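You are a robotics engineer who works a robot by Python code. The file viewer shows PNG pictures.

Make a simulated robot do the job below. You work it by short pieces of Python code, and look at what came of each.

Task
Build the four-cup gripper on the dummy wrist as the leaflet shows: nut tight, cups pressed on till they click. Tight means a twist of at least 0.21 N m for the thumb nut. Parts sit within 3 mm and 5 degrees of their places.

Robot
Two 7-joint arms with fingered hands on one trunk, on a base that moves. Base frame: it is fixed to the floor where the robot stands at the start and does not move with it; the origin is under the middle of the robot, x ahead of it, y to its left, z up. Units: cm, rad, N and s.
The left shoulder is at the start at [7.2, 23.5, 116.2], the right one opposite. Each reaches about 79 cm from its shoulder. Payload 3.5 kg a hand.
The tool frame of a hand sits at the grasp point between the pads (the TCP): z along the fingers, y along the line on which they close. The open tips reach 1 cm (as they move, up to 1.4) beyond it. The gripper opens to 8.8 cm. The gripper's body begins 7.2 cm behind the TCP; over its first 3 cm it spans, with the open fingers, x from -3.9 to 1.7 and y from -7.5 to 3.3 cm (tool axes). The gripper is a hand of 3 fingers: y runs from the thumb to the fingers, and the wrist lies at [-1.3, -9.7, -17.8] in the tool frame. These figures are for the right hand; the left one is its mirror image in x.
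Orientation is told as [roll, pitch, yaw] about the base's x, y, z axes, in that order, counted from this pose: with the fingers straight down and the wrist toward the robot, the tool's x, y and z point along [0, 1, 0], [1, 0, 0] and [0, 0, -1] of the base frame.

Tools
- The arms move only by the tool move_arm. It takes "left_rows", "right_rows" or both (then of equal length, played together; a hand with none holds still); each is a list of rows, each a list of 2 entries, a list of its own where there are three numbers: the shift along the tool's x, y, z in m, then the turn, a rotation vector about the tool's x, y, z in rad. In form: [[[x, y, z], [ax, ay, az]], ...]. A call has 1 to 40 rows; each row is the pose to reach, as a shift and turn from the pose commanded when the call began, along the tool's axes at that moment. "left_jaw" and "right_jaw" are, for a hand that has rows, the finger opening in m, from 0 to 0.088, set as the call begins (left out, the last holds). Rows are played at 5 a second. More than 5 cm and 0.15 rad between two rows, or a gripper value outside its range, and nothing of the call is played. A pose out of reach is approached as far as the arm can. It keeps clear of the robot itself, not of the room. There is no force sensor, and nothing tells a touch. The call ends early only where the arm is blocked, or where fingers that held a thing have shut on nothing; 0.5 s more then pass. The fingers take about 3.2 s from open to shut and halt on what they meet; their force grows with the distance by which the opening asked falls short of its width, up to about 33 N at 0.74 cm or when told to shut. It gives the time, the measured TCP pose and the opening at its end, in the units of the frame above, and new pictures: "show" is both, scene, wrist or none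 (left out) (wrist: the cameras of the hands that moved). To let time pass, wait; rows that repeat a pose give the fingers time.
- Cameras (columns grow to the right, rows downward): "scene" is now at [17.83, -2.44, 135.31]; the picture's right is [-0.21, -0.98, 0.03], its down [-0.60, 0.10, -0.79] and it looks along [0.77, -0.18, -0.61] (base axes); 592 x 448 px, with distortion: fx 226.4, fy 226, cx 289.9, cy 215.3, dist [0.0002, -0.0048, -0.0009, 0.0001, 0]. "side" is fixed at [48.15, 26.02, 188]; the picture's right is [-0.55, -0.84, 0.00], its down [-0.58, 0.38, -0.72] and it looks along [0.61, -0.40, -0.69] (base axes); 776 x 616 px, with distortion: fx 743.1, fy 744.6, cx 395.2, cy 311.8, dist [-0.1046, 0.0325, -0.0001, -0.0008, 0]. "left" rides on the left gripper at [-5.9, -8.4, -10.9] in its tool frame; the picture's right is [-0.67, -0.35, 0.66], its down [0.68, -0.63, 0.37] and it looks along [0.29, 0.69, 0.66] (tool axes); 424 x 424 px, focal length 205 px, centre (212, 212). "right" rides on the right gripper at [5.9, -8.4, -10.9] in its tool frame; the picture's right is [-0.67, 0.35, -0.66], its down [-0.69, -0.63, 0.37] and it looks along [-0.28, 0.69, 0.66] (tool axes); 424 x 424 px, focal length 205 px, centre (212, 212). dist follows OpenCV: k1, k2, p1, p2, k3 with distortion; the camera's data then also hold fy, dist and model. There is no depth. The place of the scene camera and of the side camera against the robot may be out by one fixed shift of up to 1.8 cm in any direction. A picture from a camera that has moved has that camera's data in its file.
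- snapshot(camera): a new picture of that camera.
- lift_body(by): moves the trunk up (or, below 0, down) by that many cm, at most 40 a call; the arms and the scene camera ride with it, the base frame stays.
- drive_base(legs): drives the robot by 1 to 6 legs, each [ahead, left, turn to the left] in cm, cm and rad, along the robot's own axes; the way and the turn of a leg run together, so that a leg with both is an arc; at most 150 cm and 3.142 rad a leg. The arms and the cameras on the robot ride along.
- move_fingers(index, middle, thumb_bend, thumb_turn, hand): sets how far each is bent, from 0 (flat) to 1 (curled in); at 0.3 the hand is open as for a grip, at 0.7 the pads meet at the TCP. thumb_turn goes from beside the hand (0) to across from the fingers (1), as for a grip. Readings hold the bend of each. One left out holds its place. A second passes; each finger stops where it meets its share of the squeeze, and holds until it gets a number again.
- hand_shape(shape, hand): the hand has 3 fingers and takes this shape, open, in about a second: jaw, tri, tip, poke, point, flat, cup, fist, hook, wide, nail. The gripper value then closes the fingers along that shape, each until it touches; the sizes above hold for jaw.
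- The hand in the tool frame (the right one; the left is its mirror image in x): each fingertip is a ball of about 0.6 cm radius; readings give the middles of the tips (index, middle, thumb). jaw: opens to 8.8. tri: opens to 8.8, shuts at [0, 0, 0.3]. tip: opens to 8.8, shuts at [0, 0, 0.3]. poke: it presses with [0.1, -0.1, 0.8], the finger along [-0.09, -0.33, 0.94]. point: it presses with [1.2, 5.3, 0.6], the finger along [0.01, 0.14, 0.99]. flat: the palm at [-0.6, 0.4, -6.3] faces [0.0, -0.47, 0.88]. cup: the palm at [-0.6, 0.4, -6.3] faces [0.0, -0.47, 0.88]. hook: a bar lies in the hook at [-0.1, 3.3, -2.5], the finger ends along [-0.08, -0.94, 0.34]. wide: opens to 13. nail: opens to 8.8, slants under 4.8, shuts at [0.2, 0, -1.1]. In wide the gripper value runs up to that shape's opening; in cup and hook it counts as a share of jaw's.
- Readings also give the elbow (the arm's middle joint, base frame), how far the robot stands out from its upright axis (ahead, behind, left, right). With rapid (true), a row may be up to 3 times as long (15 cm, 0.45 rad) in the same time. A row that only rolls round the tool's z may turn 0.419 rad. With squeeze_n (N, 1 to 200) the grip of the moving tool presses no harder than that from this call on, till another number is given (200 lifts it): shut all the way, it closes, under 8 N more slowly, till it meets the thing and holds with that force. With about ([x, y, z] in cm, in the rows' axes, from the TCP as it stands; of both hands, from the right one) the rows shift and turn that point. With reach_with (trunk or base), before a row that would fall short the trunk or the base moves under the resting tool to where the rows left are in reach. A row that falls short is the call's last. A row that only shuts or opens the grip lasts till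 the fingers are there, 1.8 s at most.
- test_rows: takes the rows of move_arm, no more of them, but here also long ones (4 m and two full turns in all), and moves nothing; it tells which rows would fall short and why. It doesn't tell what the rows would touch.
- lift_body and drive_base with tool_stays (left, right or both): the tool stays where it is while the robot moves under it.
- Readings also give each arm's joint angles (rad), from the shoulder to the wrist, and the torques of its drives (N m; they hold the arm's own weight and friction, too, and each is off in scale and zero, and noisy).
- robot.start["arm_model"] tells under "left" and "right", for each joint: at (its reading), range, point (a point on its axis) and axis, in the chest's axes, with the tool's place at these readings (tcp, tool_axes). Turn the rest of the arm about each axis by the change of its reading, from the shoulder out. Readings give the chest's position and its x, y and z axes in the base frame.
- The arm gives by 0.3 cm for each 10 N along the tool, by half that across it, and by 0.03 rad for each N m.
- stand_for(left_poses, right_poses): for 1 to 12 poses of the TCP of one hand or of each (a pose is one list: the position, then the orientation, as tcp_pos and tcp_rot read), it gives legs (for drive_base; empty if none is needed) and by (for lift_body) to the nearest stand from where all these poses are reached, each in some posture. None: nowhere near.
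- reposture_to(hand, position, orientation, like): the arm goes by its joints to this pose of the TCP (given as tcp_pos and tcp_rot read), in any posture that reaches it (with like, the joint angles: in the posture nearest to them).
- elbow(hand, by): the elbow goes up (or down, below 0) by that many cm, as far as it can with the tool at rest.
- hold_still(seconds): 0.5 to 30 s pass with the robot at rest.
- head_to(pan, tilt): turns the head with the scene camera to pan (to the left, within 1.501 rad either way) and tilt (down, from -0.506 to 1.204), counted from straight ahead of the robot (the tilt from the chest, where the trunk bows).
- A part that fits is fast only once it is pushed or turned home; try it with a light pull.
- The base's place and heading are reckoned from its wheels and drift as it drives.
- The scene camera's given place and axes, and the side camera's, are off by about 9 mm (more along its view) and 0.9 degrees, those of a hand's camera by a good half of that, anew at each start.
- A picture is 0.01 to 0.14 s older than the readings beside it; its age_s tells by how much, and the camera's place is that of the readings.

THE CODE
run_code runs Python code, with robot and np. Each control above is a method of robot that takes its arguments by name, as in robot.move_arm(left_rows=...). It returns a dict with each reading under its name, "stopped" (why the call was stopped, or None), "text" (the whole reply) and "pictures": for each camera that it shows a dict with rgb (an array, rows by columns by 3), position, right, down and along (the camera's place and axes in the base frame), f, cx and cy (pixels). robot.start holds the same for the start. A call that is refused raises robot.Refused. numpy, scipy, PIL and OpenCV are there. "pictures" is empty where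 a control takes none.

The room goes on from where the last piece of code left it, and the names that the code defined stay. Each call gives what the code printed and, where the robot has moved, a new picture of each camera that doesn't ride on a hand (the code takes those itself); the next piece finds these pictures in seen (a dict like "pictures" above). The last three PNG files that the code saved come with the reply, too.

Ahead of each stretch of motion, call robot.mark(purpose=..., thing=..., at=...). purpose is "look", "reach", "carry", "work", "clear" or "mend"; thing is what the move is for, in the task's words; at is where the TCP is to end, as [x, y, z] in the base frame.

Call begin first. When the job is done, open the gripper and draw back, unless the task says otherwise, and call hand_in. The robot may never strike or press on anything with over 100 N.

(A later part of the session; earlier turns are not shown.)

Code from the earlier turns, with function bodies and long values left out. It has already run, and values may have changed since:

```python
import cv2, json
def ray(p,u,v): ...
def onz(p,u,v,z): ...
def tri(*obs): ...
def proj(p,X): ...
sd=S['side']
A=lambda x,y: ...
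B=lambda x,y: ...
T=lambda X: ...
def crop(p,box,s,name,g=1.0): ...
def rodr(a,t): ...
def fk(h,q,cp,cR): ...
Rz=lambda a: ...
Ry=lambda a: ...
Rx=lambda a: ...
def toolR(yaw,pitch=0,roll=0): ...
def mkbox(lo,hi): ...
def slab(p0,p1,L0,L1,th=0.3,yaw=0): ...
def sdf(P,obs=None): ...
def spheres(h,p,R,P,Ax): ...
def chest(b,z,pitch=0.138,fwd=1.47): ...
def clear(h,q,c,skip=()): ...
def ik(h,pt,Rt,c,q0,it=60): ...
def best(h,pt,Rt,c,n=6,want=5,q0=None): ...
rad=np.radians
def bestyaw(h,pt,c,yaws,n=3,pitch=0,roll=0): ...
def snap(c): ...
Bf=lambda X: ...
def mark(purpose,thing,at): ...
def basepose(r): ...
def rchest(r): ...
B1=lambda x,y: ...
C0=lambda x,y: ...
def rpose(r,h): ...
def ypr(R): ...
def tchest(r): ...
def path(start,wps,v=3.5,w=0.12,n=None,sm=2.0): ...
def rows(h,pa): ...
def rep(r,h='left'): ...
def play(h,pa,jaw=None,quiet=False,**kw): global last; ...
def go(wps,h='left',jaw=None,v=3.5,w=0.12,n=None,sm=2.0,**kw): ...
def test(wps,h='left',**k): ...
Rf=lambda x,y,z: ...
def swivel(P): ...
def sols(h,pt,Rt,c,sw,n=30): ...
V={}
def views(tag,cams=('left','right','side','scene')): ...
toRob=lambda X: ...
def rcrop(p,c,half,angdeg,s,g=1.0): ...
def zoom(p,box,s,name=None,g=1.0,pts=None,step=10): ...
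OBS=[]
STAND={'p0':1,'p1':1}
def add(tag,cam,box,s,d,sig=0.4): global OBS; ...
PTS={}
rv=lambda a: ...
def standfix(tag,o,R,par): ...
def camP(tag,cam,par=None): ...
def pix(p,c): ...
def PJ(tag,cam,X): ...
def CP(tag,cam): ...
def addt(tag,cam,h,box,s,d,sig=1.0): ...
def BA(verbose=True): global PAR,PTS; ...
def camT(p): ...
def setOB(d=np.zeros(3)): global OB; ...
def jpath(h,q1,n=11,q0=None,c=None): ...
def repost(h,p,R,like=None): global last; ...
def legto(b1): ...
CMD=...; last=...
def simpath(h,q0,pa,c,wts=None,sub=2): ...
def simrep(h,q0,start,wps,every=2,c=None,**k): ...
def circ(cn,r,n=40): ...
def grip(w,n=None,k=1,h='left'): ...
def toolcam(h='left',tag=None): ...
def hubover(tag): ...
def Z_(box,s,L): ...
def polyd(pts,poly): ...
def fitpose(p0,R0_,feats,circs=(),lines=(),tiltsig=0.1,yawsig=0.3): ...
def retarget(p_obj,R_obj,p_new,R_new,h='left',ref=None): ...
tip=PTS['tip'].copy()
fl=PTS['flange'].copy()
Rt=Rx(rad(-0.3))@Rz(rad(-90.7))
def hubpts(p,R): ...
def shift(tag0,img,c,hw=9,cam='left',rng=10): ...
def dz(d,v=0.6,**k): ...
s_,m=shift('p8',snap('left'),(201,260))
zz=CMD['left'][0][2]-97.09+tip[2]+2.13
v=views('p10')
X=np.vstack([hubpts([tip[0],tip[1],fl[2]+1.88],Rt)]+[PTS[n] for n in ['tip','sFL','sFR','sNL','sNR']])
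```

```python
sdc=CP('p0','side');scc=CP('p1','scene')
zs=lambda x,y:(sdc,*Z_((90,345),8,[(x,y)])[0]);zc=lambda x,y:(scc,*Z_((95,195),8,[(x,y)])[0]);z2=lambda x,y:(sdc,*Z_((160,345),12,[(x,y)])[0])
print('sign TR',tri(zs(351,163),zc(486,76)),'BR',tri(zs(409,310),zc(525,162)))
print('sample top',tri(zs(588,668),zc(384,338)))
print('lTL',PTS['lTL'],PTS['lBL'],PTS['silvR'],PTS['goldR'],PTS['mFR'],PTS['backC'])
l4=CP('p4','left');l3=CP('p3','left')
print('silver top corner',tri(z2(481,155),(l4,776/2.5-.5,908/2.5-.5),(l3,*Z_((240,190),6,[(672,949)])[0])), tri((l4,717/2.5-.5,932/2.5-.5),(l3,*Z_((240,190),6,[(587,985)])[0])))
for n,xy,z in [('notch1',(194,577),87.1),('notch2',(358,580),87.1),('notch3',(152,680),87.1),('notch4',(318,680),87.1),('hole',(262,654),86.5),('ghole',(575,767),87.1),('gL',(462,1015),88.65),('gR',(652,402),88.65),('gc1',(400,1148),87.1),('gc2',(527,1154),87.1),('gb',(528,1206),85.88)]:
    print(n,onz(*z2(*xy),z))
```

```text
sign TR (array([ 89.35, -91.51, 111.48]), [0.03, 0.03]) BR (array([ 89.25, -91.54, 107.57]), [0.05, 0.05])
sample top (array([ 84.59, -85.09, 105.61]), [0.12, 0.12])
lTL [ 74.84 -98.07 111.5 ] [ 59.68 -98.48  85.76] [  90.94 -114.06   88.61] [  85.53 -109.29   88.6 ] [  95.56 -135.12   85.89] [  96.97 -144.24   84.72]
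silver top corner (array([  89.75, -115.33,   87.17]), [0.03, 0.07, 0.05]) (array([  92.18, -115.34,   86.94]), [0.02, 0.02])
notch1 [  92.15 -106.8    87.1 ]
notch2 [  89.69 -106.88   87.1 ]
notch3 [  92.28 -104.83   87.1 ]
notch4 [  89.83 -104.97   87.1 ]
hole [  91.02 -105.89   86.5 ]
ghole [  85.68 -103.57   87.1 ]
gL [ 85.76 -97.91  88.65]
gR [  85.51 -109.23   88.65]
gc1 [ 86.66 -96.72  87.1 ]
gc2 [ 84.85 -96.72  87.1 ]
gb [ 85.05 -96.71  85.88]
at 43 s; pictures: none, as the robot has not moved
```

```python
OB=dict(leaf=slab((60.2,85.7),(75.35,111.5),-98.05,-140,0.25,0.023),leg=slab((78.4,85),(71,104),-106.1,-132,0.3,0.023),
     back=mkbox((97.8,-200,0),(120,100,250)),wall=mkbox((-200,-160,0),(120,-144.6,250)),table=mkbox((37.4,-144,80),(97.3,-74,84.9)),wood=mkbox((35.4,-73.2,85),(98,60,89.6)),
     sample=mkbox((82.1,-87.6,85),(87.1,-82.6,104.5)),ped=mkbox((79,-91.5,85),(91,-78,90.5)),sign=mkbox((89.2,-91.55,85),(90.0,-79,111.9)),cork=mkbox((60.1,-94,85),(65.2,-88.8,98.5)),cab=mkbox((70,-70,90),(95,-40,109)))
HS=np.array([[-6.3,-8.9,-11.4,2.3],[-3,-7.5,-11.5,1.5],[1.27,-6.4,-13.4,4.2],[1.2,-4.3,-10.5,3.8],[1.0,-1.5,-8.5,2.9],[0.6,1.2,-7.3,2.3],[0.3,2.8,-5,1.6],[0.3,3.0,-3,1.4],[0,-5.0,-7,1.9],[0,-4.0,-4,1.2]])
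c=tchest(last)
for nm,pt,yw in [('silver',(91.03,-101.1,86.85),-0.3),('gold',(85.72,-99.0,86.85),-1.3)]:
  for roll,pitch in [(0,0),(-6,0),(-10,0),(-6,4),(-10,4),(-10,8),(-14,4)]:
    r=best('left',np.array(pt),toolR(rad(yw),rad(pitch),rad(roll)),c,4,q0=np.array([-0.8,1.43,-0.08,1.57,0.52,-0.56,2.22]))
    print(nm,roll,pitch,[(a,b,round(swivel(fk('left',b,*c)[2]))) for a,b in r[:1]])
```

```text
silver 0 0 [((1.6, 'leaf', 15), array([-0.69,  0.96,  0.39,  1.57,  0.79, -1.06,  1.51]), -92)]
silver -6 0 [((2.4, 'back', 6), array([-0.73,  0.94,  0.41,  1.56,  0.8 , -0.92,  1.48]), -91)]
silver -10 0 [((2.4, 'back', 6), array([-0.84,  1.12,  0.26,  1.55,  0.74, -0.69,  1.71]), -73)]
silver -6 4 [((2.1, 'back', 6), array([-0.76,  1.04,  0.36,  1.52,  0.94, -0.88,  1.48]), -83)]
silver -10 4 [((2.1, 'back', 6), array([-0.86,  1.24,  0.18,  1.51,  0.89, -0.61,  1.7 ]), -64)]
silver -10 8 [((1.8, 'back', 6), array([-0.86,  1.32,  0.12,  1.46,  1.08, -0.55,  1.59]), -59)]
silver -14 4 [((2.1, 'back', 6), array([-0.89,  1.54, -0.16,  1.5 ,  0.37, -0.31,  2.47]), -36)]
gold 0 0 [((-3.8, 'leaf', 15), array([ 0.14,  0.08,  1.53,  1.83,  0.46, -1.51,  0.25]), 173)]
gold -6 0 [((0.2, 'leaf', 18), array([-0.89,  0.86,  0.43,  1.76,  0.7 , -0.92,  1.58]), -86)]
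gold -10 0 [((0.9, 'leaf', 18), array([-0.91,  0.85,  0.43,  1.75,  0.69, -0.82,  1.57]), -85)]
gold -6 4 [((0.8, 'leaf', 18), array([-0.88,  0.88,  0.45,  1.73,  0.84, -0.95,  1.49]), -87)]
gold -10 4 [((1.4, 'leaf', 18), array([-0.92,  0.9 ,  0.43,  1.72,  0.83, -0.82,  1.52]), -83)]
gold -10 8 [((2.1, 'leaf', 18), array([-0.91,  0.93,  0.44,  1.69,  0.98, -0.85,  1.43]), -83)]
gold -14 4 [((2.3, 'leaf', 17), array([-1.  ,  1.71, -0.33,  1.7 , -0.27, -0.49, -2.9 ]), -16)]
at 43 s; pictures: none, as the robot has not moved
```

```python
ps=np.array([91.03,-101.1,86.85]);Rs=toolR(rad(-0.3),0,rad(-7))
for sw in [-70,-85]:
    qs=[q for q in sols('left',ps,Rs,c,sw,30) if q[5]<0][0];print(qs,clear('left',qs,c,('table',)))
    qtop,st=simrep('left',qs,(ps,Rs),[((90.6,-101.3,100),Rs),((89.5,-101.5,116.5),Rs)],3)
    Rps=toolR(rad(-180.5),0,rad(-7))
    qp,st=simrep('left',qtop,st,[((70,-112,117),toolR(rad(-90),0,rad(-7))),((56,-118,107),toolR(rad(-160),0,rad(-7))),((49.8,-118.3,98),Rps),((49.8,-118.3,92.8),Rps)],3)
```

```text
[-0.84  1.17  0.22  1.55  0.75 -0.74  1.77] (2.4, 'back', 6)
0 [  90.99 -101.12   88.11] 0 [-0.88  1.19  0.26  1.59  0.77 -0.75  1.78] [ 65.67 -80.16 122.18] (2.3, 'leaf', 16)
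3 [  90.7  -101.25   96.95] 0 [-1.22  1.29  0.6   1.76  0.99 -0.82  1.77] [ 65.36 -78.89 129.38] (1.7, 'leaf', 18)
6 [  90.17 -101.38  106.41] 0 [-1.48  1.25  1.01  1.88  1.27 -0.95  1.64] [ 63.34 -77.36 134.32] (3.2, 'back', 6)
9 [  89.58 -101.48  115.24] 0 [-1.62  1.19  1.34  1.91  1.56 -1.14  1.53] [ 61.48 -76.48 137.36] (3.8, 'back', 6)
10 [  89.5 -101.5  116.5] 0 [-1.64  1.18  1.38  1.91  1.6  -1.16  1.52] [ 61.27 -76.43 137.74] (3.9, 'back', 6)
min clear (1.1, 'leaf', 18) limit margins [-0.48  1.28  1.18  0.6   1.27  1.7   1.21] max step [0.12 0.04 0.14 0.06 0.1  0.07 0.05] end [-1.64  1.18  1.38  1.91  1.6  -1.16  1.52]
0 [  88.91 -101.82  116.52] -3 [-1.62  1.17  1.38  1.93  1.6  -1.15  1.47] [ 61.02 -76.11 137.5 ] (4.4, 'back', 6)
3 [  84.81 -104.02  116.62] -22 [-1.55  1.09  1.39  2.03  1.71 -1.08  1.1 ] [ 59.72 -74.42 135.69] (8.5, 'back', 6)
6 [  80.42 -106.39  116.73] -42 [-1.46  1.05  1.39  2.09  1.9  -1.09  0.72] [ 59.34 -73.63 133.6 ] (8.4, 'leaf', 9)
9 [  76.02 -108.76  116.85] -62 [-1.37  1.05  1.38  2.13  2.12 -1.17  0.39] [ 60.09 -73.91 131.74] (7.3, 'leaf', 7)
12 [  71.63 -111.12  116.95] -83 [-1.29  1.11  1.36  2.16  2.31 -1.27  0.14] [ 61.82 -75.23 130.59] (7.2, 'leaf', 7)
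15 [  67.45 -113.09  115.18] -103 [-1.19  1.18  1.25  2.19  2.43 -1.34 -0.09] [ 63.99 -77.28 129.46] (8.5, 'leaf', 9)
18 [  63.41 -114.82  112.29] -123 [-1.08  1.29  1.07  2.21  2.5  -1.38 -0.32] [ 66.46 -80.3  128.84] (8.9, 'leaf', 9)
21 [  59.37 -116.56  109.4 ] -143 [-0.95  1.46  0.85  2.22  2.55 -1.36 -0.56] [ 69.15 -84.88 129.55] (9.6, 'leaf', 3)
24 [  54.98 -118.02  105.46] -163 [-0.76  1.75  0.46  2.22  2.59 -1.17 -0.92] [ 71.21 -92.4  133.39] (10.0, 'leaf', 18)
27 [  50.02 -118.29   96.84] 180 [-1.25  2.37  0.54  2.14  2.88 -0.65 -1.71] [  68.31 -108.41  138.24] (9.8, 'leaf', 18)
29 [  49.8 -118.3   92.8] 180 [-1.46  2.45  0.63  2.05  2.91 -0.57 -1.84] [  68.1  -110.73  135.34] (7.9, 'leaf', 18)
min clear (4.4, 'back', 6) limit margins [-0.47  0.11  1.18  0.29 -0.05  1.49  1.17] max step [0.27 0.3  0.19 0.06 0.15 0.29 0.39] end [-1.46  2.45  0.63  2.05  2.91 -0.57 -1.84]
[-0.77  1.    0.37  1.56  0.79 -0.86  1.55] (2.4, 'back', 6)
0 [  90.99 -101.12   88.11] 0 [-0.8   1.01  0.39  1.59  0.82 -0.88  1.56] [ 63.22 -79.   117.87] (2.4, 'back', 6)
3 [  90.7  -101.25   96.95] 0 [-1.04  1.11  0.64  1.78  1.04 -1.    1.59] [ 63.49 -77.15 124.06] (1.7, 'leaf', 18)
6 [  90.17 -101.38  106.41] 0 [-1.25  1.14  0.98  1.89  1.3  -1.15  1.57] [ 62.72 -75.99 129.28] (3.2, 'back', 6)
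9 [  89.58 -101.48  115.24] 0 [-1.39  1.15  1.29  1.92  1.56 -1.33  1.53] [ 61.92 -75.62 132.85] (3.8, 'back', 6)
10 [  89.5 -101.5  116.5] 0 [-1.41  1.15  1.34  1.91  1.6  -1.36  1.52] [ 61.84 -75.64 133.32] (3.9, 'back', 6)
min clear (0.9, 'leaf', 17) limit margins [-0.26  1.42  1.23  0.6   1.27  1.5   1.41] max step [0.08 0.04 0.11 0.07 0.09 0.06 0.02] end [-1.41  1.15  1.34  1.91  1.6  -1.36  1.52]
0 [  88.91 -101.82  116.52] -3 [-1.4   1.14  1.34  1.93  1.6  -1.35  1.48] [ 61.61 -75.37 133.03] (4.4, 'back', 6)
3 [  84.81 -104.02  116.62] -22 [-1.34  1.06  1.36  2.03  1.71 -1.29  1.13] [ 60.4  -74.07 131.05] (8.5, 'back', 6)
6 [  80.42 -106.39  116.73] -42 [-1.27  1.02  1.36  2.1   1.89 -1.29  0.78] [ 60.05 -73.69 129.17] (8.4, 'leaf', 9)
9 [  76.02 -108.76  116.85] -62 [-1.19  1.03  1.36  2.14  2.1  -1.35  0.48] [ 60.77 -74.25 127.78] (7.3, 'leaf', 7)
12 [  71.63 -111.12  116.95] -83 [-1.12  1.08  1.33  2.16  2.29 -1.43  0.25] [ 62.42 -75.72 127.1 ] (7.2, 'leaf', 7)
15 [  67.45 -113.09  115.18] -103 [-1.03  1.15  1.21  2.19  2.42 -1.48  0.02] [ 64.35 -77.76 126.17] (8.5, 'leaf', 9)
18 [  63.41 -114.82  112.29] -123 [-0.92  1.23  1.01  2.21  2.48 -1.51 -0.21] [ 66.55 -80.59 125.52] (8.9, 'leaf', 9)
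21 [  59.37 -116.56  109.4 ] -143 [-0.77  1.37  0.76  2.22  2.52 -1.5  -0.43] [ 69.1  -84.78 125.94] (9.6, 'leaf', 3)
24 [  54.98 -118.02  105.46] -163 [-0.48  1.56  0.3   2.24  2.51 -1.39 -0.7 ] [ 71.47 -90.84 127.61] (10.0, 'leaf', 18)
27 [  50.02 -118.29   96.84] 180 [ 0.03  1.35 -0.37  2.23  2.24 -1.46 -0.75] [ 71.59 -96.21 119.69] (3.3, 'leaf', 19)
29 [  49.8 -118.3   92.8] 180 [ 0.01  1.25 -0.44  2.16  2.13 -1.46 -0.79] [ 70.6  -96.09 116.62] (1.2, 'leaf', 19)
min clear (1.2, 'leaf', 19) limit margins [-0.25  1.    1.2   0.25  0.33  1.35  1.53] max step [0.23 0.11 0.31 0.04 0.1  0.06 0.12] end [ 0.01  1.25 -0.44  2.16  2.13 -1.46 -0.79]
at 43 s; pictures: none, as the robot has not moved
```

```python
pgd=np.array([85.72,-99.0,86.9]);Rg=toolR(rad(-1.3),rad(7),rad(-11))
for bB in [(16.5,-90,rad(-62)),(16.5,-95,rad(-58))]:
  cB=chest(bB,127.3,0.034,-1.65);print('=======',bB,fk('left',qs,*cB)[2][1])
  for sw in [-75]:
    L_=sols('left',ps,Rs,cB,sw,30);print(L_)
    qs=[q for q in L_ if q[5]<0][0];print(qs,clear('left',qs,cB,('table',)))
    qtop,st=simrep('left',qs,(ps,Rs),[((91,-101,100),Rs),((90,-101,116.5),Rs)],3,c=cB)
    Rps=toolR(rad(-0.5),0,rad(-7))
    qp,st=simrep('left',qtop,st,[((70,-106,116.5),Rs),((53,-108.6,103),Rps),((49.8,-108.6,98),Rps),((49.8,-108.6,92.8),Rps)],3,c=cB)
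    L_=sols('left',pgd,Rg,cB,sw,30);print(L_)
    qg=[q for q in L_ if q[5]<0][0];print(qg,clear('left',qg,cB,('table',)))
    qtop,st=simrep('left',qg,(pgd,Rg),[((86,-99,90),Rg),((89,-100,97),Rg),((88,-101,116.5),Rg)],3,c=cB)
    Rpg=toolR(rad(-90.5),rad(7),rad(-11))
    qp,st=simrep('left',qtop,st,[((70,-106,116.5),toolR(rad(-45),rad(7),rad(-11))),((57,-113,103),Rpg),((54.4,-113.5,98),Rpg),((54.4,-113.5,93),Rpg)],3,c=cB)
```

```text
======= (16.5, -90, np.float64(-1.0821041362364843)) [ 37.87 -79.33 127.83]
[array([ 0.46,  1.28, -0.9 ,  1.26, -2.69,  0.91, -1.75]), array([ 0.46,  1.28, -0.9 ,  1.25,  0.94, -0.91,  1.87])]
[ 0.46  1.28 -0.9   1.25  0.94 -0.91  1.87] (2.4, 'back', 6)
0 [  91.03 -101.09   88.11] 0 [ 0.46  1.31 -0.89  1.29  0.96 -0.94  1.87] [ 67.9  -76.55 119.79] (2.4, 'back', 6)
3 [  91.   -101.02   96.95] 0 [ 0.5   1.51 -0.85  1.49  1.16 -1.07  1.87] [ 68.43 -74.43 125.62] (2.0, 'leaf', 18)
6 [  90.61 -101.    106.41] 0 [ 0.58  1.69 -0.79  1.6   1.39 -1.21  1.82] [ 67.89 -72.93 131.  ] (2.8, 'back', 6)
9 [  90.08 -101.    115.24] 0 [ 0.7   1.79 -0.72  1.63  1.6  -1.39  1.76] [ 67.03 -72.15 134.45] (3.3, 'back', 6)
10 [  90.  -101.   116.5] 0 [ 0.72  1.8  -0.71  1.63  1.63 -1.42  1.75] [ 66.94 -72.11 134.78] (3.4, 'back', 6)
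min clear (1.3, 'leaf', 18) limit margins [1.61 0.77 1.67 0.88 1.23 1.44 1.12] max step [0.04 0.07 0.02 0.07 0.08 0.06 0.02] end [ 0.72  1.8  -0.71  1.63  1.63 -1.42  1.75]
0 [  88.65 -101.34  116.5 ] 0 [ 0.71  1.81 -0.71  1.68  1.63 -1.44  1.81] [ 66.77 -71.88 135.13] (4.7, 'back', 6)
3 [  79.19 -103.7   116.5 ] 0 [ 0.76  1.83 -0.69  2.02  1.68 -1.67  2.19] [ 66.51 -71.71 135.86] (7.7, 'leaf', 9)
6 [  69.32 -106.06  115.65] 0 [ 0.91  1.68 -0.73  2.29  1.84 -2.08  2.68] [ 68.14 -75.14 133.46] (6.0, 'leaf', 7)
9 [  61.12 -107.36  109.45] 0 [ 1.01  1.43 -0.98  2.46  1.89 -2.38  3.22] [ 69.44 -81.55 129.07] (8.2, 'leaf', 7)
12 [  53.19 -108.5   102.81] 0 [ 1.15  1.1  -1.37  2.48  1.94 -2.59  3.75] [ 68.05 -90.82 125.15] (11.1, 'leaf', 19)
15 [  49.81 -108.6    94.19] 0 [ 0.98  0.89 -1.49  2.34  1.7  -2.62  3.84] [ 65.47 -92.82 117.57] (6.6, 'leaf', 19)
16 [  49.8 -108.6   92.8] 0 [ 0.92  0.88 -1.48  2.31  1.63 -2.6   3.8 ] [ 65.14 -92.21 116.22] (6.5, 'leaf', 19)
min clear (4.7, 'back', 6) limit margins [ 1.81  0.72  1.06  0.02  0.92  0.23 -0.89] max step [0.1  0.11 0.14 0.12 0.12 0.15 0.19] end [ 0.92  0.88 -1.48  2.31  1.63 -2.6   3.8 ]
[array([ 0.23,  1.36, -0.7 ,  1.49, -2.61,  0.91, -1.74]), array([ 0.23,  1.36, -0.7 ,  1.49,  1.01, -0.91,  1.88])]
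[ 0.23  1.36 -0.7   1.49  1.01 -0.91  1.88] (2.0, 'leaf', 18)
0 [ 85.9  -99.03  88.16] -1 [ 0.23  1.39 -0.69  1.51  1.04 -0.92  1.88] [ 67.05 -72.09 120.75] (1.6, 'leaf', 18)
3 [ 88.55 -99.89  96.62] -1 [ 0.31  1.54 -0.65  1.54  1.3  -1.01  1.76] [ 67.76 -72.06 125.68] (2.4, 'sign', 3)
6 [  88.53 -100.47  106.2 ] -1 [ 0.38  1.71 -0.59  1.62  1.54 -1.15  1.73] [ 67.33 -71.39 131.26] (4.0, 'sign', 4)
9 [  88.07 -100.93  115.21] -1 [ 0.5   1.82 -0.52  1.63  1.76 -1.35  1.7 ] [ 66.55 -71.13 134.81] (4.7, 'back', 6)
10 [  88.  -101.   116.5] -1 [ 0.52  1.82 -0.51  1.62  1.79 -1.39  1.7 ] [ 66.49 -71.16 135.09] (4.8, 'back', 6)
min clear (0.8, 'leaf', 18) limit margins [1.38 0.74 1.87 0.88 1.07 1.47 1.12] max step [0.04 0.06 0.02 0.03 0.1  0.07 0.05] end [ 0.52  1.82 -0.51  1.62  1.79 -1.39  1.7 ]
0 [  86.89 -101.31  116.5 ] -4 [ 0.51  1.85 -0.51  1.66  1.8  -1.35  1.67] [ 66.17 -70.84 135.73] (5.9, 'back', 6)
3 [  79.15 -103.46  116.5 ] -23 [ 0.46  2.   -0.52  1.9   1.86 -1.11  1.45] [ 64.26 -69.63 139.34] (8.2, 'leaf', 9)
6 [  70.94 -105.79  116.28] -43 [ 0.5   2.02 -0.51  2.1   1.9  -1.01  1.24] [ 63.89 -69.45 139.95] (5.8, 'leaf', 7)
9 [  64.83 -108.78  111.13] -63 [ 0.51  1.77 -0.52  2.17  1.78 -1.04  1.07] [ 66.99 -71.6  133.68] (6.4, 'leaf', 7)
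12 [  59.08 -111.88  105.15] -83 [ 0.56  1.47 -0.61  2.16  1.68 -1.12  0.84] [ 68.74 -75.84 125.62] (9.3, 'leaf', 7)
15 [  54.6  -113.46   97.05] -91 [ 0.51  1.22 -0.73  2.1   1.44 -1.11  0.78] [ 67.8  -78.71 118.45] (7.5, 'cab', 19)
17 [  54.4 -113.5   93. ] -91 [ 0.45  1.15 -0.76  2.04  1.34 -1.06  0.74] [ 66.87 -78.75 115.9 ] (6.1, 'cab', 19)
min clear (5.4, 'leaf', 7) limit margins [1.6  0.54 1.8  0.34 0.96 1.51 1.33] max step [0.04 0.1  0.04 0.09 0.11 0.09 0.1 ] end [ 0.45  1.15 -0.76  2.04  1.34 -1.06  0.74]
======= (16.5, -95, np.float64(-1.0122909661567112)) [ 38.36 -84.73 127.43]
[array([ 0.43,  1.29, -0.88,  1.28, -2.68,  0.87, -1.79]), array([ 0.43,  1.29, -0.88,  1.28,  0.92, -0.87,  1.81])]
[ 0.43  1.29 -0.88  1.28  0.92 -0.87  1.81] (2.4, 'back', 6)
0 [  91.03 -101.09   88.11] 0 [ 0.43  1.32 -0.87  1.32  0.95 -0.89  1.81] [ 66.71 -77.41 119.86] (2.4, 'back', 6)
3 [  91.   -101.02   96.95] 0 [ 0.47  1.52 -0.83  1.51  1.15 -1.02  1.8 ] [ 67.06 -75.34 125.81] (2.0, 'leaf', 18)
6 [  90.61 -101.    106.41] 0 [ 0.55  1.7  -0.77  1.63  1.39 -1.15  1.75] [ 66.34 -73.92 131.37] (2.8, 'back', 6)
9 [  90.08 -101.    115.24] 0 [ 0.66  1.81 -0.7   1.65  1.61 -1.32  1.69] [ 65.32 -73.17 134.95] (3.3, 'back', 6)
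10 [  90.  -101.   116.5] 0 [ 0.68  1.82 -0.69  1.65  1.64 -1.35  1.68] [ 65.2  -73.13 135.29] (3.4, 'back', 6)
min clear (1.3, 'leaf', 18) limit margins [1.59 0.74 1.69 0.86 1.23 1.51 1.19] max step [0.04 0.07 0.02 0.07 0.08 0.06 0.02] end [ 0.68  1.82 -0.69  1.65  1.64 -1.35  1.68]
0 [  88.65 -101.34  116.5 ] 0 [ 0.67  1.84 -0.69  1.71  1.64 -1.37  1.73] [ 64.94 -72.85 135.75] (4.7, 'back', 6)
3 [  79.19 -103.7   116.5 ] 0 [ 0.69  1.9  -0.66  2.06  1.66 -1.55  2.11] [ 64.12 -72.19 137.24] (7.7, 'leaf', 9)
6 [  69.32 -106.06  115.65] 0 [ 0.81  1.76 -0.64  2.36  1.8  -1.96  2.58] [ 66.01 -74.61 134.65] (6.0, 'leaf', 7)
9 [  61.12 -107.36  109.45] 0 [ 0.92  1.48 -0.89  2.56  1.85 -2.34  3.15] [ 68.46 -80.79 129.03] (8.2, 'leaf', 7)
12 [  53.19 -108.5   102.81] 0 [ 1.11  1.13 -1.37  2.59  1.93 -2.65  3.79] [ 68.18 -90.88 124.59] (10.6, 'leaf', 19)
15 [  49.81 -108.6    94.19] 0 [ 0.92  0.92 -1.53  2.44  1.69 -2.71  3.9 ] [ 65.68 -92.91 116.77] (6.0, 'leaf', 19)
16 [  49.8 -108.6   92.8] 0 [ 0.86  0.9  -1.51  2.41  1.61 -2.69  3.85] [ 65.26 -92.07 115.33] (6.1, 'leaf', 19)
min clear (4.7, 'back', 6) limit margins [ 1.82  0.67  1.02 -0.09  0.93  0.15 -0.97] max step [0.11 0.12 0.17 0.13 0.13 0.15 0.23] end [ 0.86  0.9  -1.51  2.41  1.61 -2.69  3.85]
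[array([ 0.19,  1.36, -0.67,  1.5 ,  1.01, -0.87,  1.79]), array([ 0.19,  1.36, -0.67,  1.5 , -2.59,  0.87, -1.8 ])]
[ 0.19  1.36 -0.67  1.5   1.01 -0.87  1.79] (2.0, 'leaf', 18)
0 [ 85.9  -99.03  88.16] -1 [ 0.19  1.39 -0.66  1.52  1.04 -0.88  1.79] [ 65.44 -73.02 120.79] (1.6, 'leaf', 18)
3 [ 88.55 -99.89  96.62] -1 [ 0.27  1.55 -0.62  1.55  1.31 -0.97  1.68] [ 66.21 -73.08 125.78] (2.4, 'sign', 3)
6 [  88.53 -100.47  106.2 ] -1 [ 0.34  1.73 -0.56  1.64  1.56 -1.1   1.65] [ 65.68 -72.5  131.61] (4.0, 'sign', 4)
9 [  88.07 -100.93  115.21] -1 [ 0.44  1.85 -0.49  1.64  1.78 -1.29  1.61] [ 64.73 -72.29 135.44] (4.7, 'back', 6)
10 [  88.  -101.   116.5] -1 [ 0.46  1.85 -0.48  1.64  1.81 -1.33  1.61] [ 64.65 -72.3  135.74] (4.8, 'back', 6)
min clear (0.8, 'leaf', 18) limit margins [1.34 0.71 1.91 0.86 1.05 1.54 1.21] max step [0.04 0.07 0.02 0.03 0.1  0.07 0.05] end [ 0.46  1.85 -0.48  1.64  1.81 -1.33  1.61]
0 [  86.89 -101.31  116.5 ] -4 [ 0.44  1.89 -0.48  1.68  1.83 -1.28  1.58] [ 64.23 -72.02 136.56] (5.9, 'back', 6)
3 [  79.15 -103.46  116.5 ] -23 [ 0.42  2.07 -0.54  1.93  1.91 -0.99  1.32] [ 61.66 -71.09 141.04] (8.2, 'leaf', 9)
6 [  70.94 -105.79  116.28] -43 [ 0.5   2.11 -0.57  2.13  1.97 -0.88  1.08] [ 60.78 -70.68 142.09] (5.8, 'leaf', 7)
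9 [  64.83 -108.78  111.13] -63 [ 0.48  1.88 -0.55  2.22  1.83 -0.9   0.93] [ 64.38 -72.11 136.29] (6.4, 'leaf', 7)
12 [  59.08 -111.88  105.15] -83 [ 0.53  1.55 -0.63  2.22  1.71 -1.04  0.75] [ 67.26 -75.78 127.52] (9.3, 'leaf', 7)
15 [  54.6  -113.46   97.05] -91 [ 0.48  1.29 -0.76  2.18  1.44 -1.05  0.74] [ 66.99 -78.66 119.79] (8.7, 'cab', 19)
17 [  54.4 -113.5   93. ] -91 [ 0.42  1.21 -0.79  2.11  1.33 -1.01  0.69] [ 66.15 -78.78 117.09] (7.0, 'leaf', 3)
min clear (5.4, 'leaf', 7) limit margins [1.56 0.45 1.78 0.28 0.9  1.59 1.42] max step [0.04 0.11 0.04 0.09 0.12 0.11 0.09] end [ 0.42  1.21 -0.79  2.11  1.33 -1.01  0.69]
at 43 s; pictures: none, as the robot has not moved
```

```python
bB=(16.3,-91,rad(-63));cB=chest(bB,127.3,0.034,-1.65)
ptop=np.array([90,-100.8,116.5])
qs=[q for q in sols('left',ps,Rs,cB,-78,30) if q[5]<0][0]
qtop,st=simrep('left',qs,(ps,Rs),[((91.2,-100.5,97),Rs),(ptop,Rs)],0,c=cB)
Rps=toolR(rad(-180.5),0,rad(-7))
qp,st=simrep('left',qtop,st,[((70,-110,116.5),toolR(rad(-90),0,rad(-7))),((55,-118,105),toolR(rad(-165),0,rad(-7))),((49.8,-118.3,98),Rps),((49.8,-118.3,92.8),Rps)],4,c=cB)
p0=CMD['left'][0]
wup=[(p0+[0,0,7],None),((62,-119,116),toolR(rad(-165)))]
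qu,st=simrep('left',last['left_joint angles'],CMD['left'],wup,0)
jpath('left',qtop,q0=qu,c=cB)
qr=simpath('right',last['right_joint angles'],[CMD['right']],cB)[-1];print(qr,clear('right',qr,cB),fk('right',qr,*cB)[2][3])
```

```text
min clear (1.4, 'leaf', 18) limit margins [1.48 0.7  1.83 0.87 1.21 1.52 1.16] max step [0.03 0.08 0.02 0.07 0.08 0.05 0.02] end [ 0.49  1.87 -0.54  1.64  1.65 -1.34  1.72]
0 [  89.4  -101.08  116.5 ] -3 [ 0.47  1.89 -0.55  1.66  1.66 -1.3   1.68] [ 65.83 -72.24 136.63] (4.0, 'back', 6)
4 [  83.67 -103.71  116.5 ] -29 [ 0.45  2.04 -0.62  1.82  1.77 -0.91  1.2 ] [ 63.87 -71.14 140.13] (9.3, 'leaf', 9)
8 [  77.64 -106.49  116.5 ] -56 [ 0.54  2.04 -0.68  1.89  2.05 -0.77  0.59] [ 63.71 -70.88 140.23] (7.7, 'leaf', 9)
12 [  71.61 -109.26  116.49] -83 [ 0.63  1.93 -0.66  1.9   2.33 -0.91  0.1 ] [ 65.37 -72.   137.68] (6.7, 'leaf', 7)
16 [  66.03 -112.12  113.46] -110 [ 0.69  1.68 -0.64  1.86  2.42 -1.15 -0.18] [ 68.12 -75.79 131.97] (7.9, 'leaf', 9)
20 [  60.62 -115.    109.31] -137 [ 0.8   1.39 -0.71  1.78  2.47 -1.43 -0.38] [ 69.29 -82.17 126.07] (8.6, 'leaf', 3)
24 [  55.09 -117.79  104.87] -164 [ 0.92  1.1  -0.83  1.65  2.51 -1.7  -0.57] [ 68.03 -89.8  121.7 ] (7.4, 'leaf', 21)
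28 [  49.81 -118.3    94.17] 180 [ 0.83  0.84 -0.92  1.52  2.34 -1.74 -0.8 ] [ 64.48 -93.72 115.08] (5.5, 'leaf', 20)
29 [  49.8 -118.3   92.8] 180 [ 0.82  0.82 -0.92  1.5   2.31 -1.73 -0.83] [ 64.08 -93.74 114.34] (5.3, 'leaf', 21)
min clear (4.0, 'back', 6) limit margins [1.59 0.51 1.64 0.61 0.35 1.1  1.32] max step [0.04 0.08 0.03 0.04 0.08 0.11 0.16] end [ 0.82  0.82 -0.92  1.5   2.31 -1.73 -0.83]
min clear (6.5, 'leaf', 0) limit margins [1.89 0.36 1.05 0.14 1.38 1.43 1.81] max step [0.05 0.11 0.04 0.06 0.12 0.07 0.03] end [ 1.08  2.2  -1.25  2.11 -0.95  1.44  1.15]
0.0 [ 62.51 -95.71 115.98] [-150.12    0.07   -0.04] elb [ 60.52 -66.48 141.08] (11.5, 'leaf', 9)
0.1 [  64.01 -101.8   117.92] [-141.14   -8.16    9.49] elb [ 61.2  -67.34 141.04] (11.0, 'leaf', 9)
0.2 [  66.65 -107.18  120.67] [-130.53  -17.47   16.13] elb [ 61.86 -68.17 140.88] (11.7, 'leaf', 9)
0.3 [  70.49 -111.28  123.64] [-117.56  -27.01   18.93] elb [ 62.51 -68.95 140.61] (12.7, 'leaf', 9)
0.4 [  75.3  -113.7   126.14] [-101.08  -35.33   16.84] elb [ 63.13 -69.67 140.23] (14.1, 'leaf', 9)
0.5 [  80.52 -114.31  127.55] [-80.47 -40.39   9.55] elb [ 63.72 -70.33 139.75] (15.6, 'leaf', 9)
0.6 [  85.44 -113.25  127.45] [-57.71 -40.19  -0.56] elb [ 64.28 -70.92 139.17] (10.5, 'back', 7)
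0.7 [  89.27 -110.87  125.83] [-37.14 -34.43  -8.78] elb [ 64.8  -71.44 138.51] (6.0, 'back', 7)
0.8 [  91.42 -107.69  123.02] [-21.13 -24.62 -12.35] elb [ 65.28 -71.87 137.77] (3.2, 'back', 7)
0.9 [  91.62 -104.19  119.67] [ -9.26 -12.68 -11.41] elb [ 65.71 -72.21 136.96] (2.4, 'back', 7)
1.0 [  90.  -100.8  116.5] [-0.3 -0.  -7. ] elb [ 66.09 -72.46 136.1 ] (3.4, 'back', 6)
[ 0.67  0.54 -0.87  1.68  1.5  -1.27 -0.17] (7.1, 'table', 7) [  -4.81 -127.18  107.4 ]
at 43 s; pictures: none, as the robot has not moved
```

```python
mark('clear','hub',p0+[0,0,8])
grip(7.0,None,1)
go([(p0+[0.3,0,8],None)],v=2.5)
mark('reach','silver bar',ps)
go([((62,-119,116),toolR(rad(-165)))],jaw=4.0)
v=views('p11');STAND['p11']=2
def drive(b,stays='right'):
    global last
    k={} if not stays else dict(tool_stays=stays)
    last=robot.drive_base(legs=[legto(b)],**k);print(last['stopped'],basepose(last))
    for h in ['left','right']: CMD[h]=rpose(last,h);rep(last,h)
drive(bB)
v=views('p12');STAND['p12']=3;crop(v['left'],(0,0,424,424),2.5,'a.png');crop(v['right'],(0,0,424,424),2.5,'b.png')
zoom(V['p11']['right'],(150,30,310,180),7,'c.png',1.3)
```

```text
left t 44.6 stop None pos [  49.66 -114.06   91.36] ypr [157.52  -0.52  -1.09] err [-0.08  0.12 -0.01] open 7.07 bend [0.38, 0.38, 0.38, 0.98]
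   q [ 0.78  1.57 -1.52  2.26 -1.5   0.95  1.2 ] elbow [  72.78 -103.24  127.55] chestz 127.33 clear (6.0, 'leaf', 0) tq [5.45, 7.5, 3.13, 2.24, 0.28, 0.18, 0.1]
tips [[-0.49, 4.05, 0.3], [0.91, 4.01, 0.35], [-0.01, -4.19, 0.29]]
left t 45.9 stop None pos [  49.94 -114.19   99.35] ypr [157.52  -0.4   -1.09] err [-0.1  -0.01 -0.02] open 7.03 bend [0.38, 0.38, 0.38, 0.98]
   q [ 0.88  1.77 -1.42  2.42 -1.39  1.1   1.17] elbow [  72.2  -100.14  133.1 ] chestz 127.33 clear (9.8, 'leaf', 0) tq [4.42, 6.93, 3.42, 1.73, 0.41, 0.26, 0.08]
left t 48.1 stop None pos [  62.09 -119.14  115.97] ypr [-165.24   -0.29   -0.06] err [ 0.09 -0.14 -0.03] open 3.99 bend [0.52, 0.53, 0.51, 1.0]
   q [ 1.08  2.21 -1.25  2.12 -0.94  1.44  1.14] elbow [ 67.   -89.94 141.35] chestz 127.27 clear (11.4, 'leaf', 9) tq [2.81, 6.14, 4.64, -0.76, 0.34, 0.12, 0.08]
None (np.float64(15.762565258036336), np.float64(-91.34846433567533), np.float64(-1.102987649123776))
left t 51.0 stop None pos [ 62.58 -95.9  115.81] ypr [-150.46   -0.17   -0.06] err [0. 0. 0.] open 3.99 bend [0.52, 0.53, 0.51, 1.0]
   q [ 1.08  2.21 -1.25  2.12 -0.94  1.44  1.13] elbow [ 60.4  -66.76 141.33] chestz 127.28 clear (11.6, 'leaf', 9) tq [2.48, 5.17, 4.78, -0.97, 0.34, 0.22, 0.09]
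right t 51.0 stop None pos [  32.05 -127.96   90.  ] ypr [19.88  0.11  0.11] err [0. 0. 0.] open 8.79 bend [0.3, 0.3, 0.3, 0.97]
   q [ 0.67  0.55 -0.88  1.7   1.49 -1.27 -0.16] elbow [  -4.99 -127.34  107.36] chestz 127.28 clear (7.5, 'wall', 18) tq [15.67, 2.67, 2.11, 5.76, 0.19, 0.18, 0.1]
at 51 s; pictures: scene, side, a.png, b.png, c.png
```

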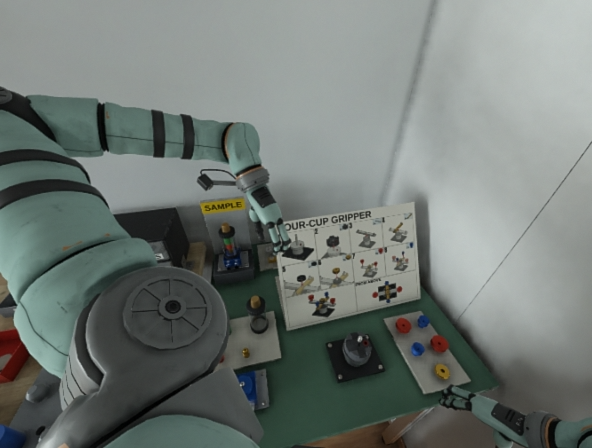

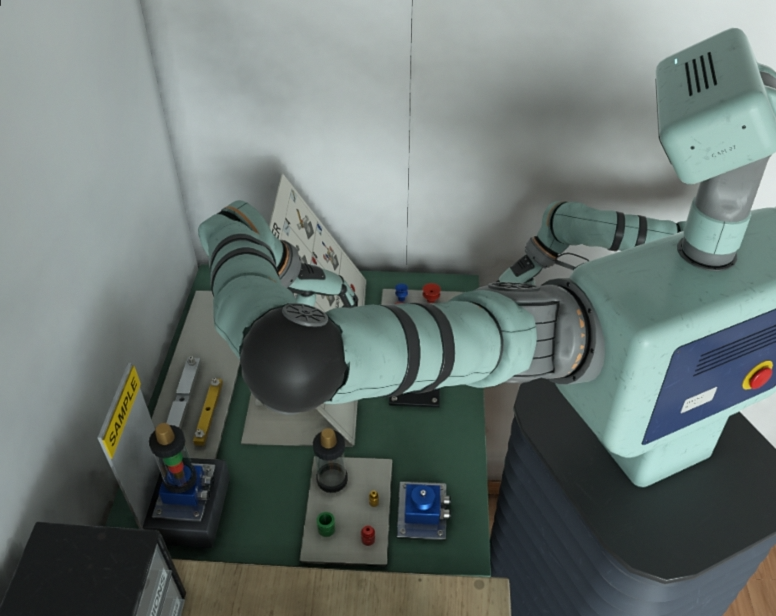

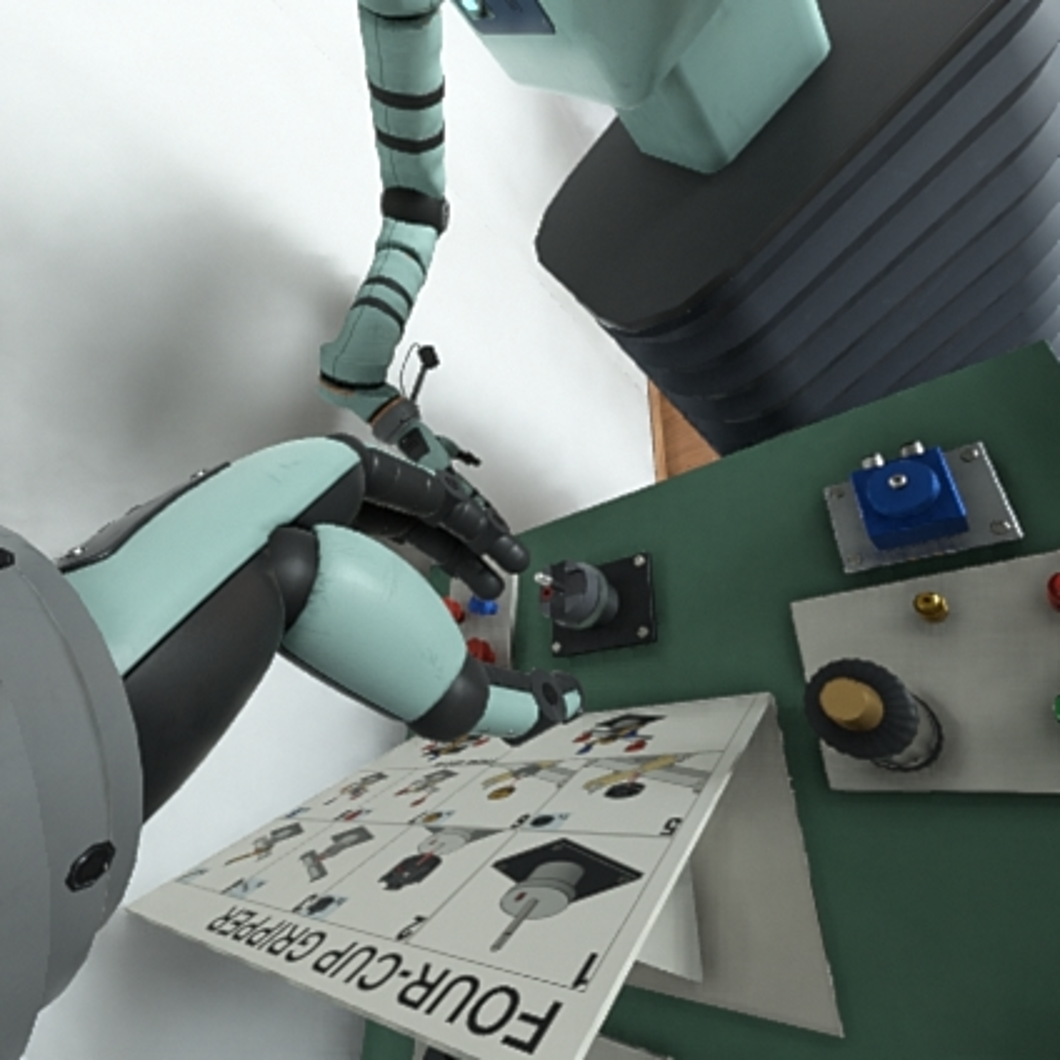

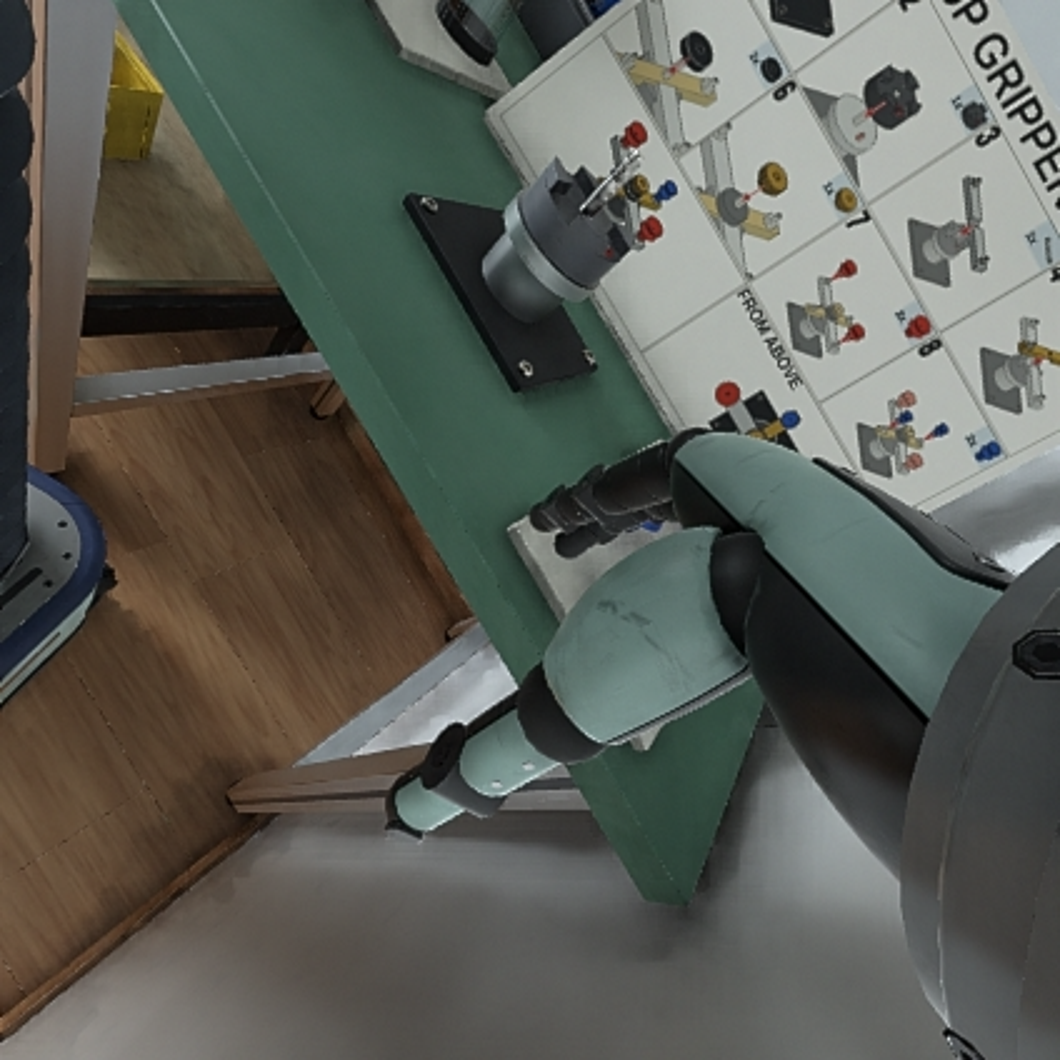

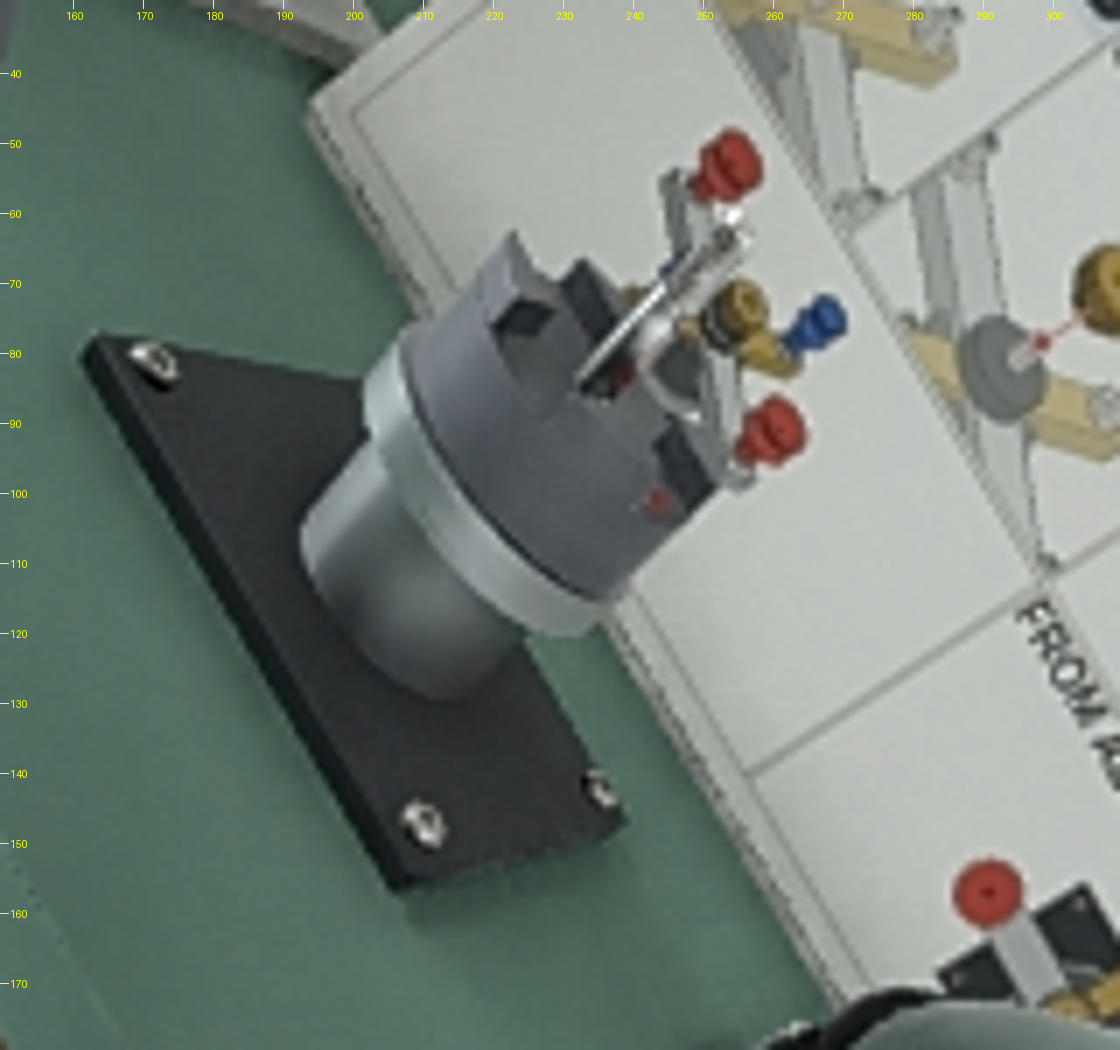

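```python
def autoreg(tag,cam,ref,names,hw=6,rng=8):
    global OBS
    for o in [o for o in OBS if o[:2]==(ref,cam) and o[2] in names]:
        s_,m=shift(ref,V[tag][cam],o[3:5],hw,cam,rng)
        if m>0.88: OBS=[a for a in OBS if a[:3]!=(tag,cam,o[2])]+[(tag,cam,o[2],o[3]+s_[0],o[4]+s_[1],o[5])]
        print(o[2],s_,m,end='; ')
    print()
autoreg('p12','right','p7',['sNL','sNR','sFR','picL','lBL'])
c=tchest(last)
ptop=np.array([88.5,-100.5,116.5]);pmid=np.array([91.4,-100.0,96])
qs=[q for q in sols('left',ps,Rs,c,-78,30) if q[5]<0][0]
qtop,st=simrep('left',qs,(ps,Rs),[((91.3,-100.2,90),Rs),(pmid,Rs),(ptop,Rs)],1)
q0=np.array(last['left_joint angles']);cl=min(clear('left',q0+(qtop-q0)*t,c) for t in np.linspace(0,1,21));print(cl)
if cl[0]>3:
    repost('left',ptop,Rs,like=qtop)
    v=views('p13');STAND['p13']=3;crop(v['left'],(0,0,424,424),2.5,'a.png',1.2)
```

```text
lBL [0. 0.] 0.99; sNL [-0.25 -0.25] 0.95; sNR [-0.5  -0.25] 0.85; sFR [0. 0.] 0.94; picL [0. 0.] 0.99; 
0 [  91.12 -100.79   88.07] 0 [ 0.33  1.32 -0.74  1.31  0.95 -0.94  1.83] [ 67.46 -76.23 119.19] (2.3, 'back', 6)
1 [  91.27 -100.32   90.55] 0 [ 0.32  1.39 -0.72  1.38  1.   -0.97  1.84] [ 67.73 -75.33 121.11] (2.1, 'back', 6)
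2 [  91.34 -100.09   93.73] 0 [ 0.31  1.47 -0.7   1.45  1.08 -1.    1.84] [ 67.93 -74.54 123.46] (1.7, 'leaf', 18)
3 [  91.2  -100.05   96.91] 0 [ 0.32  1.55 -0.68  1.51  1.16 -1.04  1.84] [ 67.97 -73.92 125.76] (2.2, 'back', 6)
4 [  90.82 -100.1   100.07] 0 [ 0.33  1.62 -0.66  1.57  1.23 -1.08  1.84] [ 67.85 -73.41 128.05] (2.6, 'back', 6)
5 [  90.38 -100.18  103.23] 0 [ 0.34  1.7  -0.64  1.62  1.31 -1.12  1.84] [ 67.57 -72.99 130.27] (3.0, 'back', 6)
6 [  89.93 -100.25  106.39] 0 [ 0.35  1.76 -0.62  1.66  1.39 -1.15  1.83] [ 67.16 -72.65 132.37] (3.5, 'back', 6)
7 [  89.48 -100.33  109.55] 0 [ 0.38  1.83 -0.6   1.69  1.48 -1.19  1.82] [ 66.65 -72.35 134.28] (3.9, 'back', 6)
8 [  89.04 -100.41  112.71] 0 [ 0.41  1.88 -0.58  1.71  1.56 -1.24  1.8 ] [ 66.09 -72.1  135.94] (4.4, 'back', 6)
9 [  88.68 -100.47  115.24] 0 [ 0.43  1.92 -0.55  1.71  1.63 -1.28  1.78] [ 65.65 -71.92 137.04] (4.7, 'back', 6)
10 [  88.5 -100.5  116.5] 0 [ 0.45  1.93 -0.54  1.71  1.66 -1.31  1.77] [ 65.44 -71.84 137.51] (4.9, 'back', 6)
min clear (1.7, 'leaf', 18) limit margins [1.47 0.63 1.83 0.8  1.2  1.55 1.16] max step [0.03 0.08 0.02 0.07 0.09 0.05 0.02] end [ 0.45  1.93 -0.54  1.71  1.66 -1.31  1.77]
(3.9, 'back', 7)
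left t 54.5 stop None pos [  88.54 -100.48  116.5 ] ypr [-0.4   0.29 -6.99] err [0.04 0.02 0.  ] open 4.01 bend [0.52, 0.52, 0.51, 1.0]
   q [ 0.57  1.96 -0.68  1.73  1.67 -1.28  1.76] elbow [ 64.99 -71.6  138.42] chestz 127.25 clear (5.0, 'back', 6) tq [5.44, 11.37, 5.56, -1.37, -0.25, 0.0, 0.07]
at 55 s; pictures: scene, side, a.png
```

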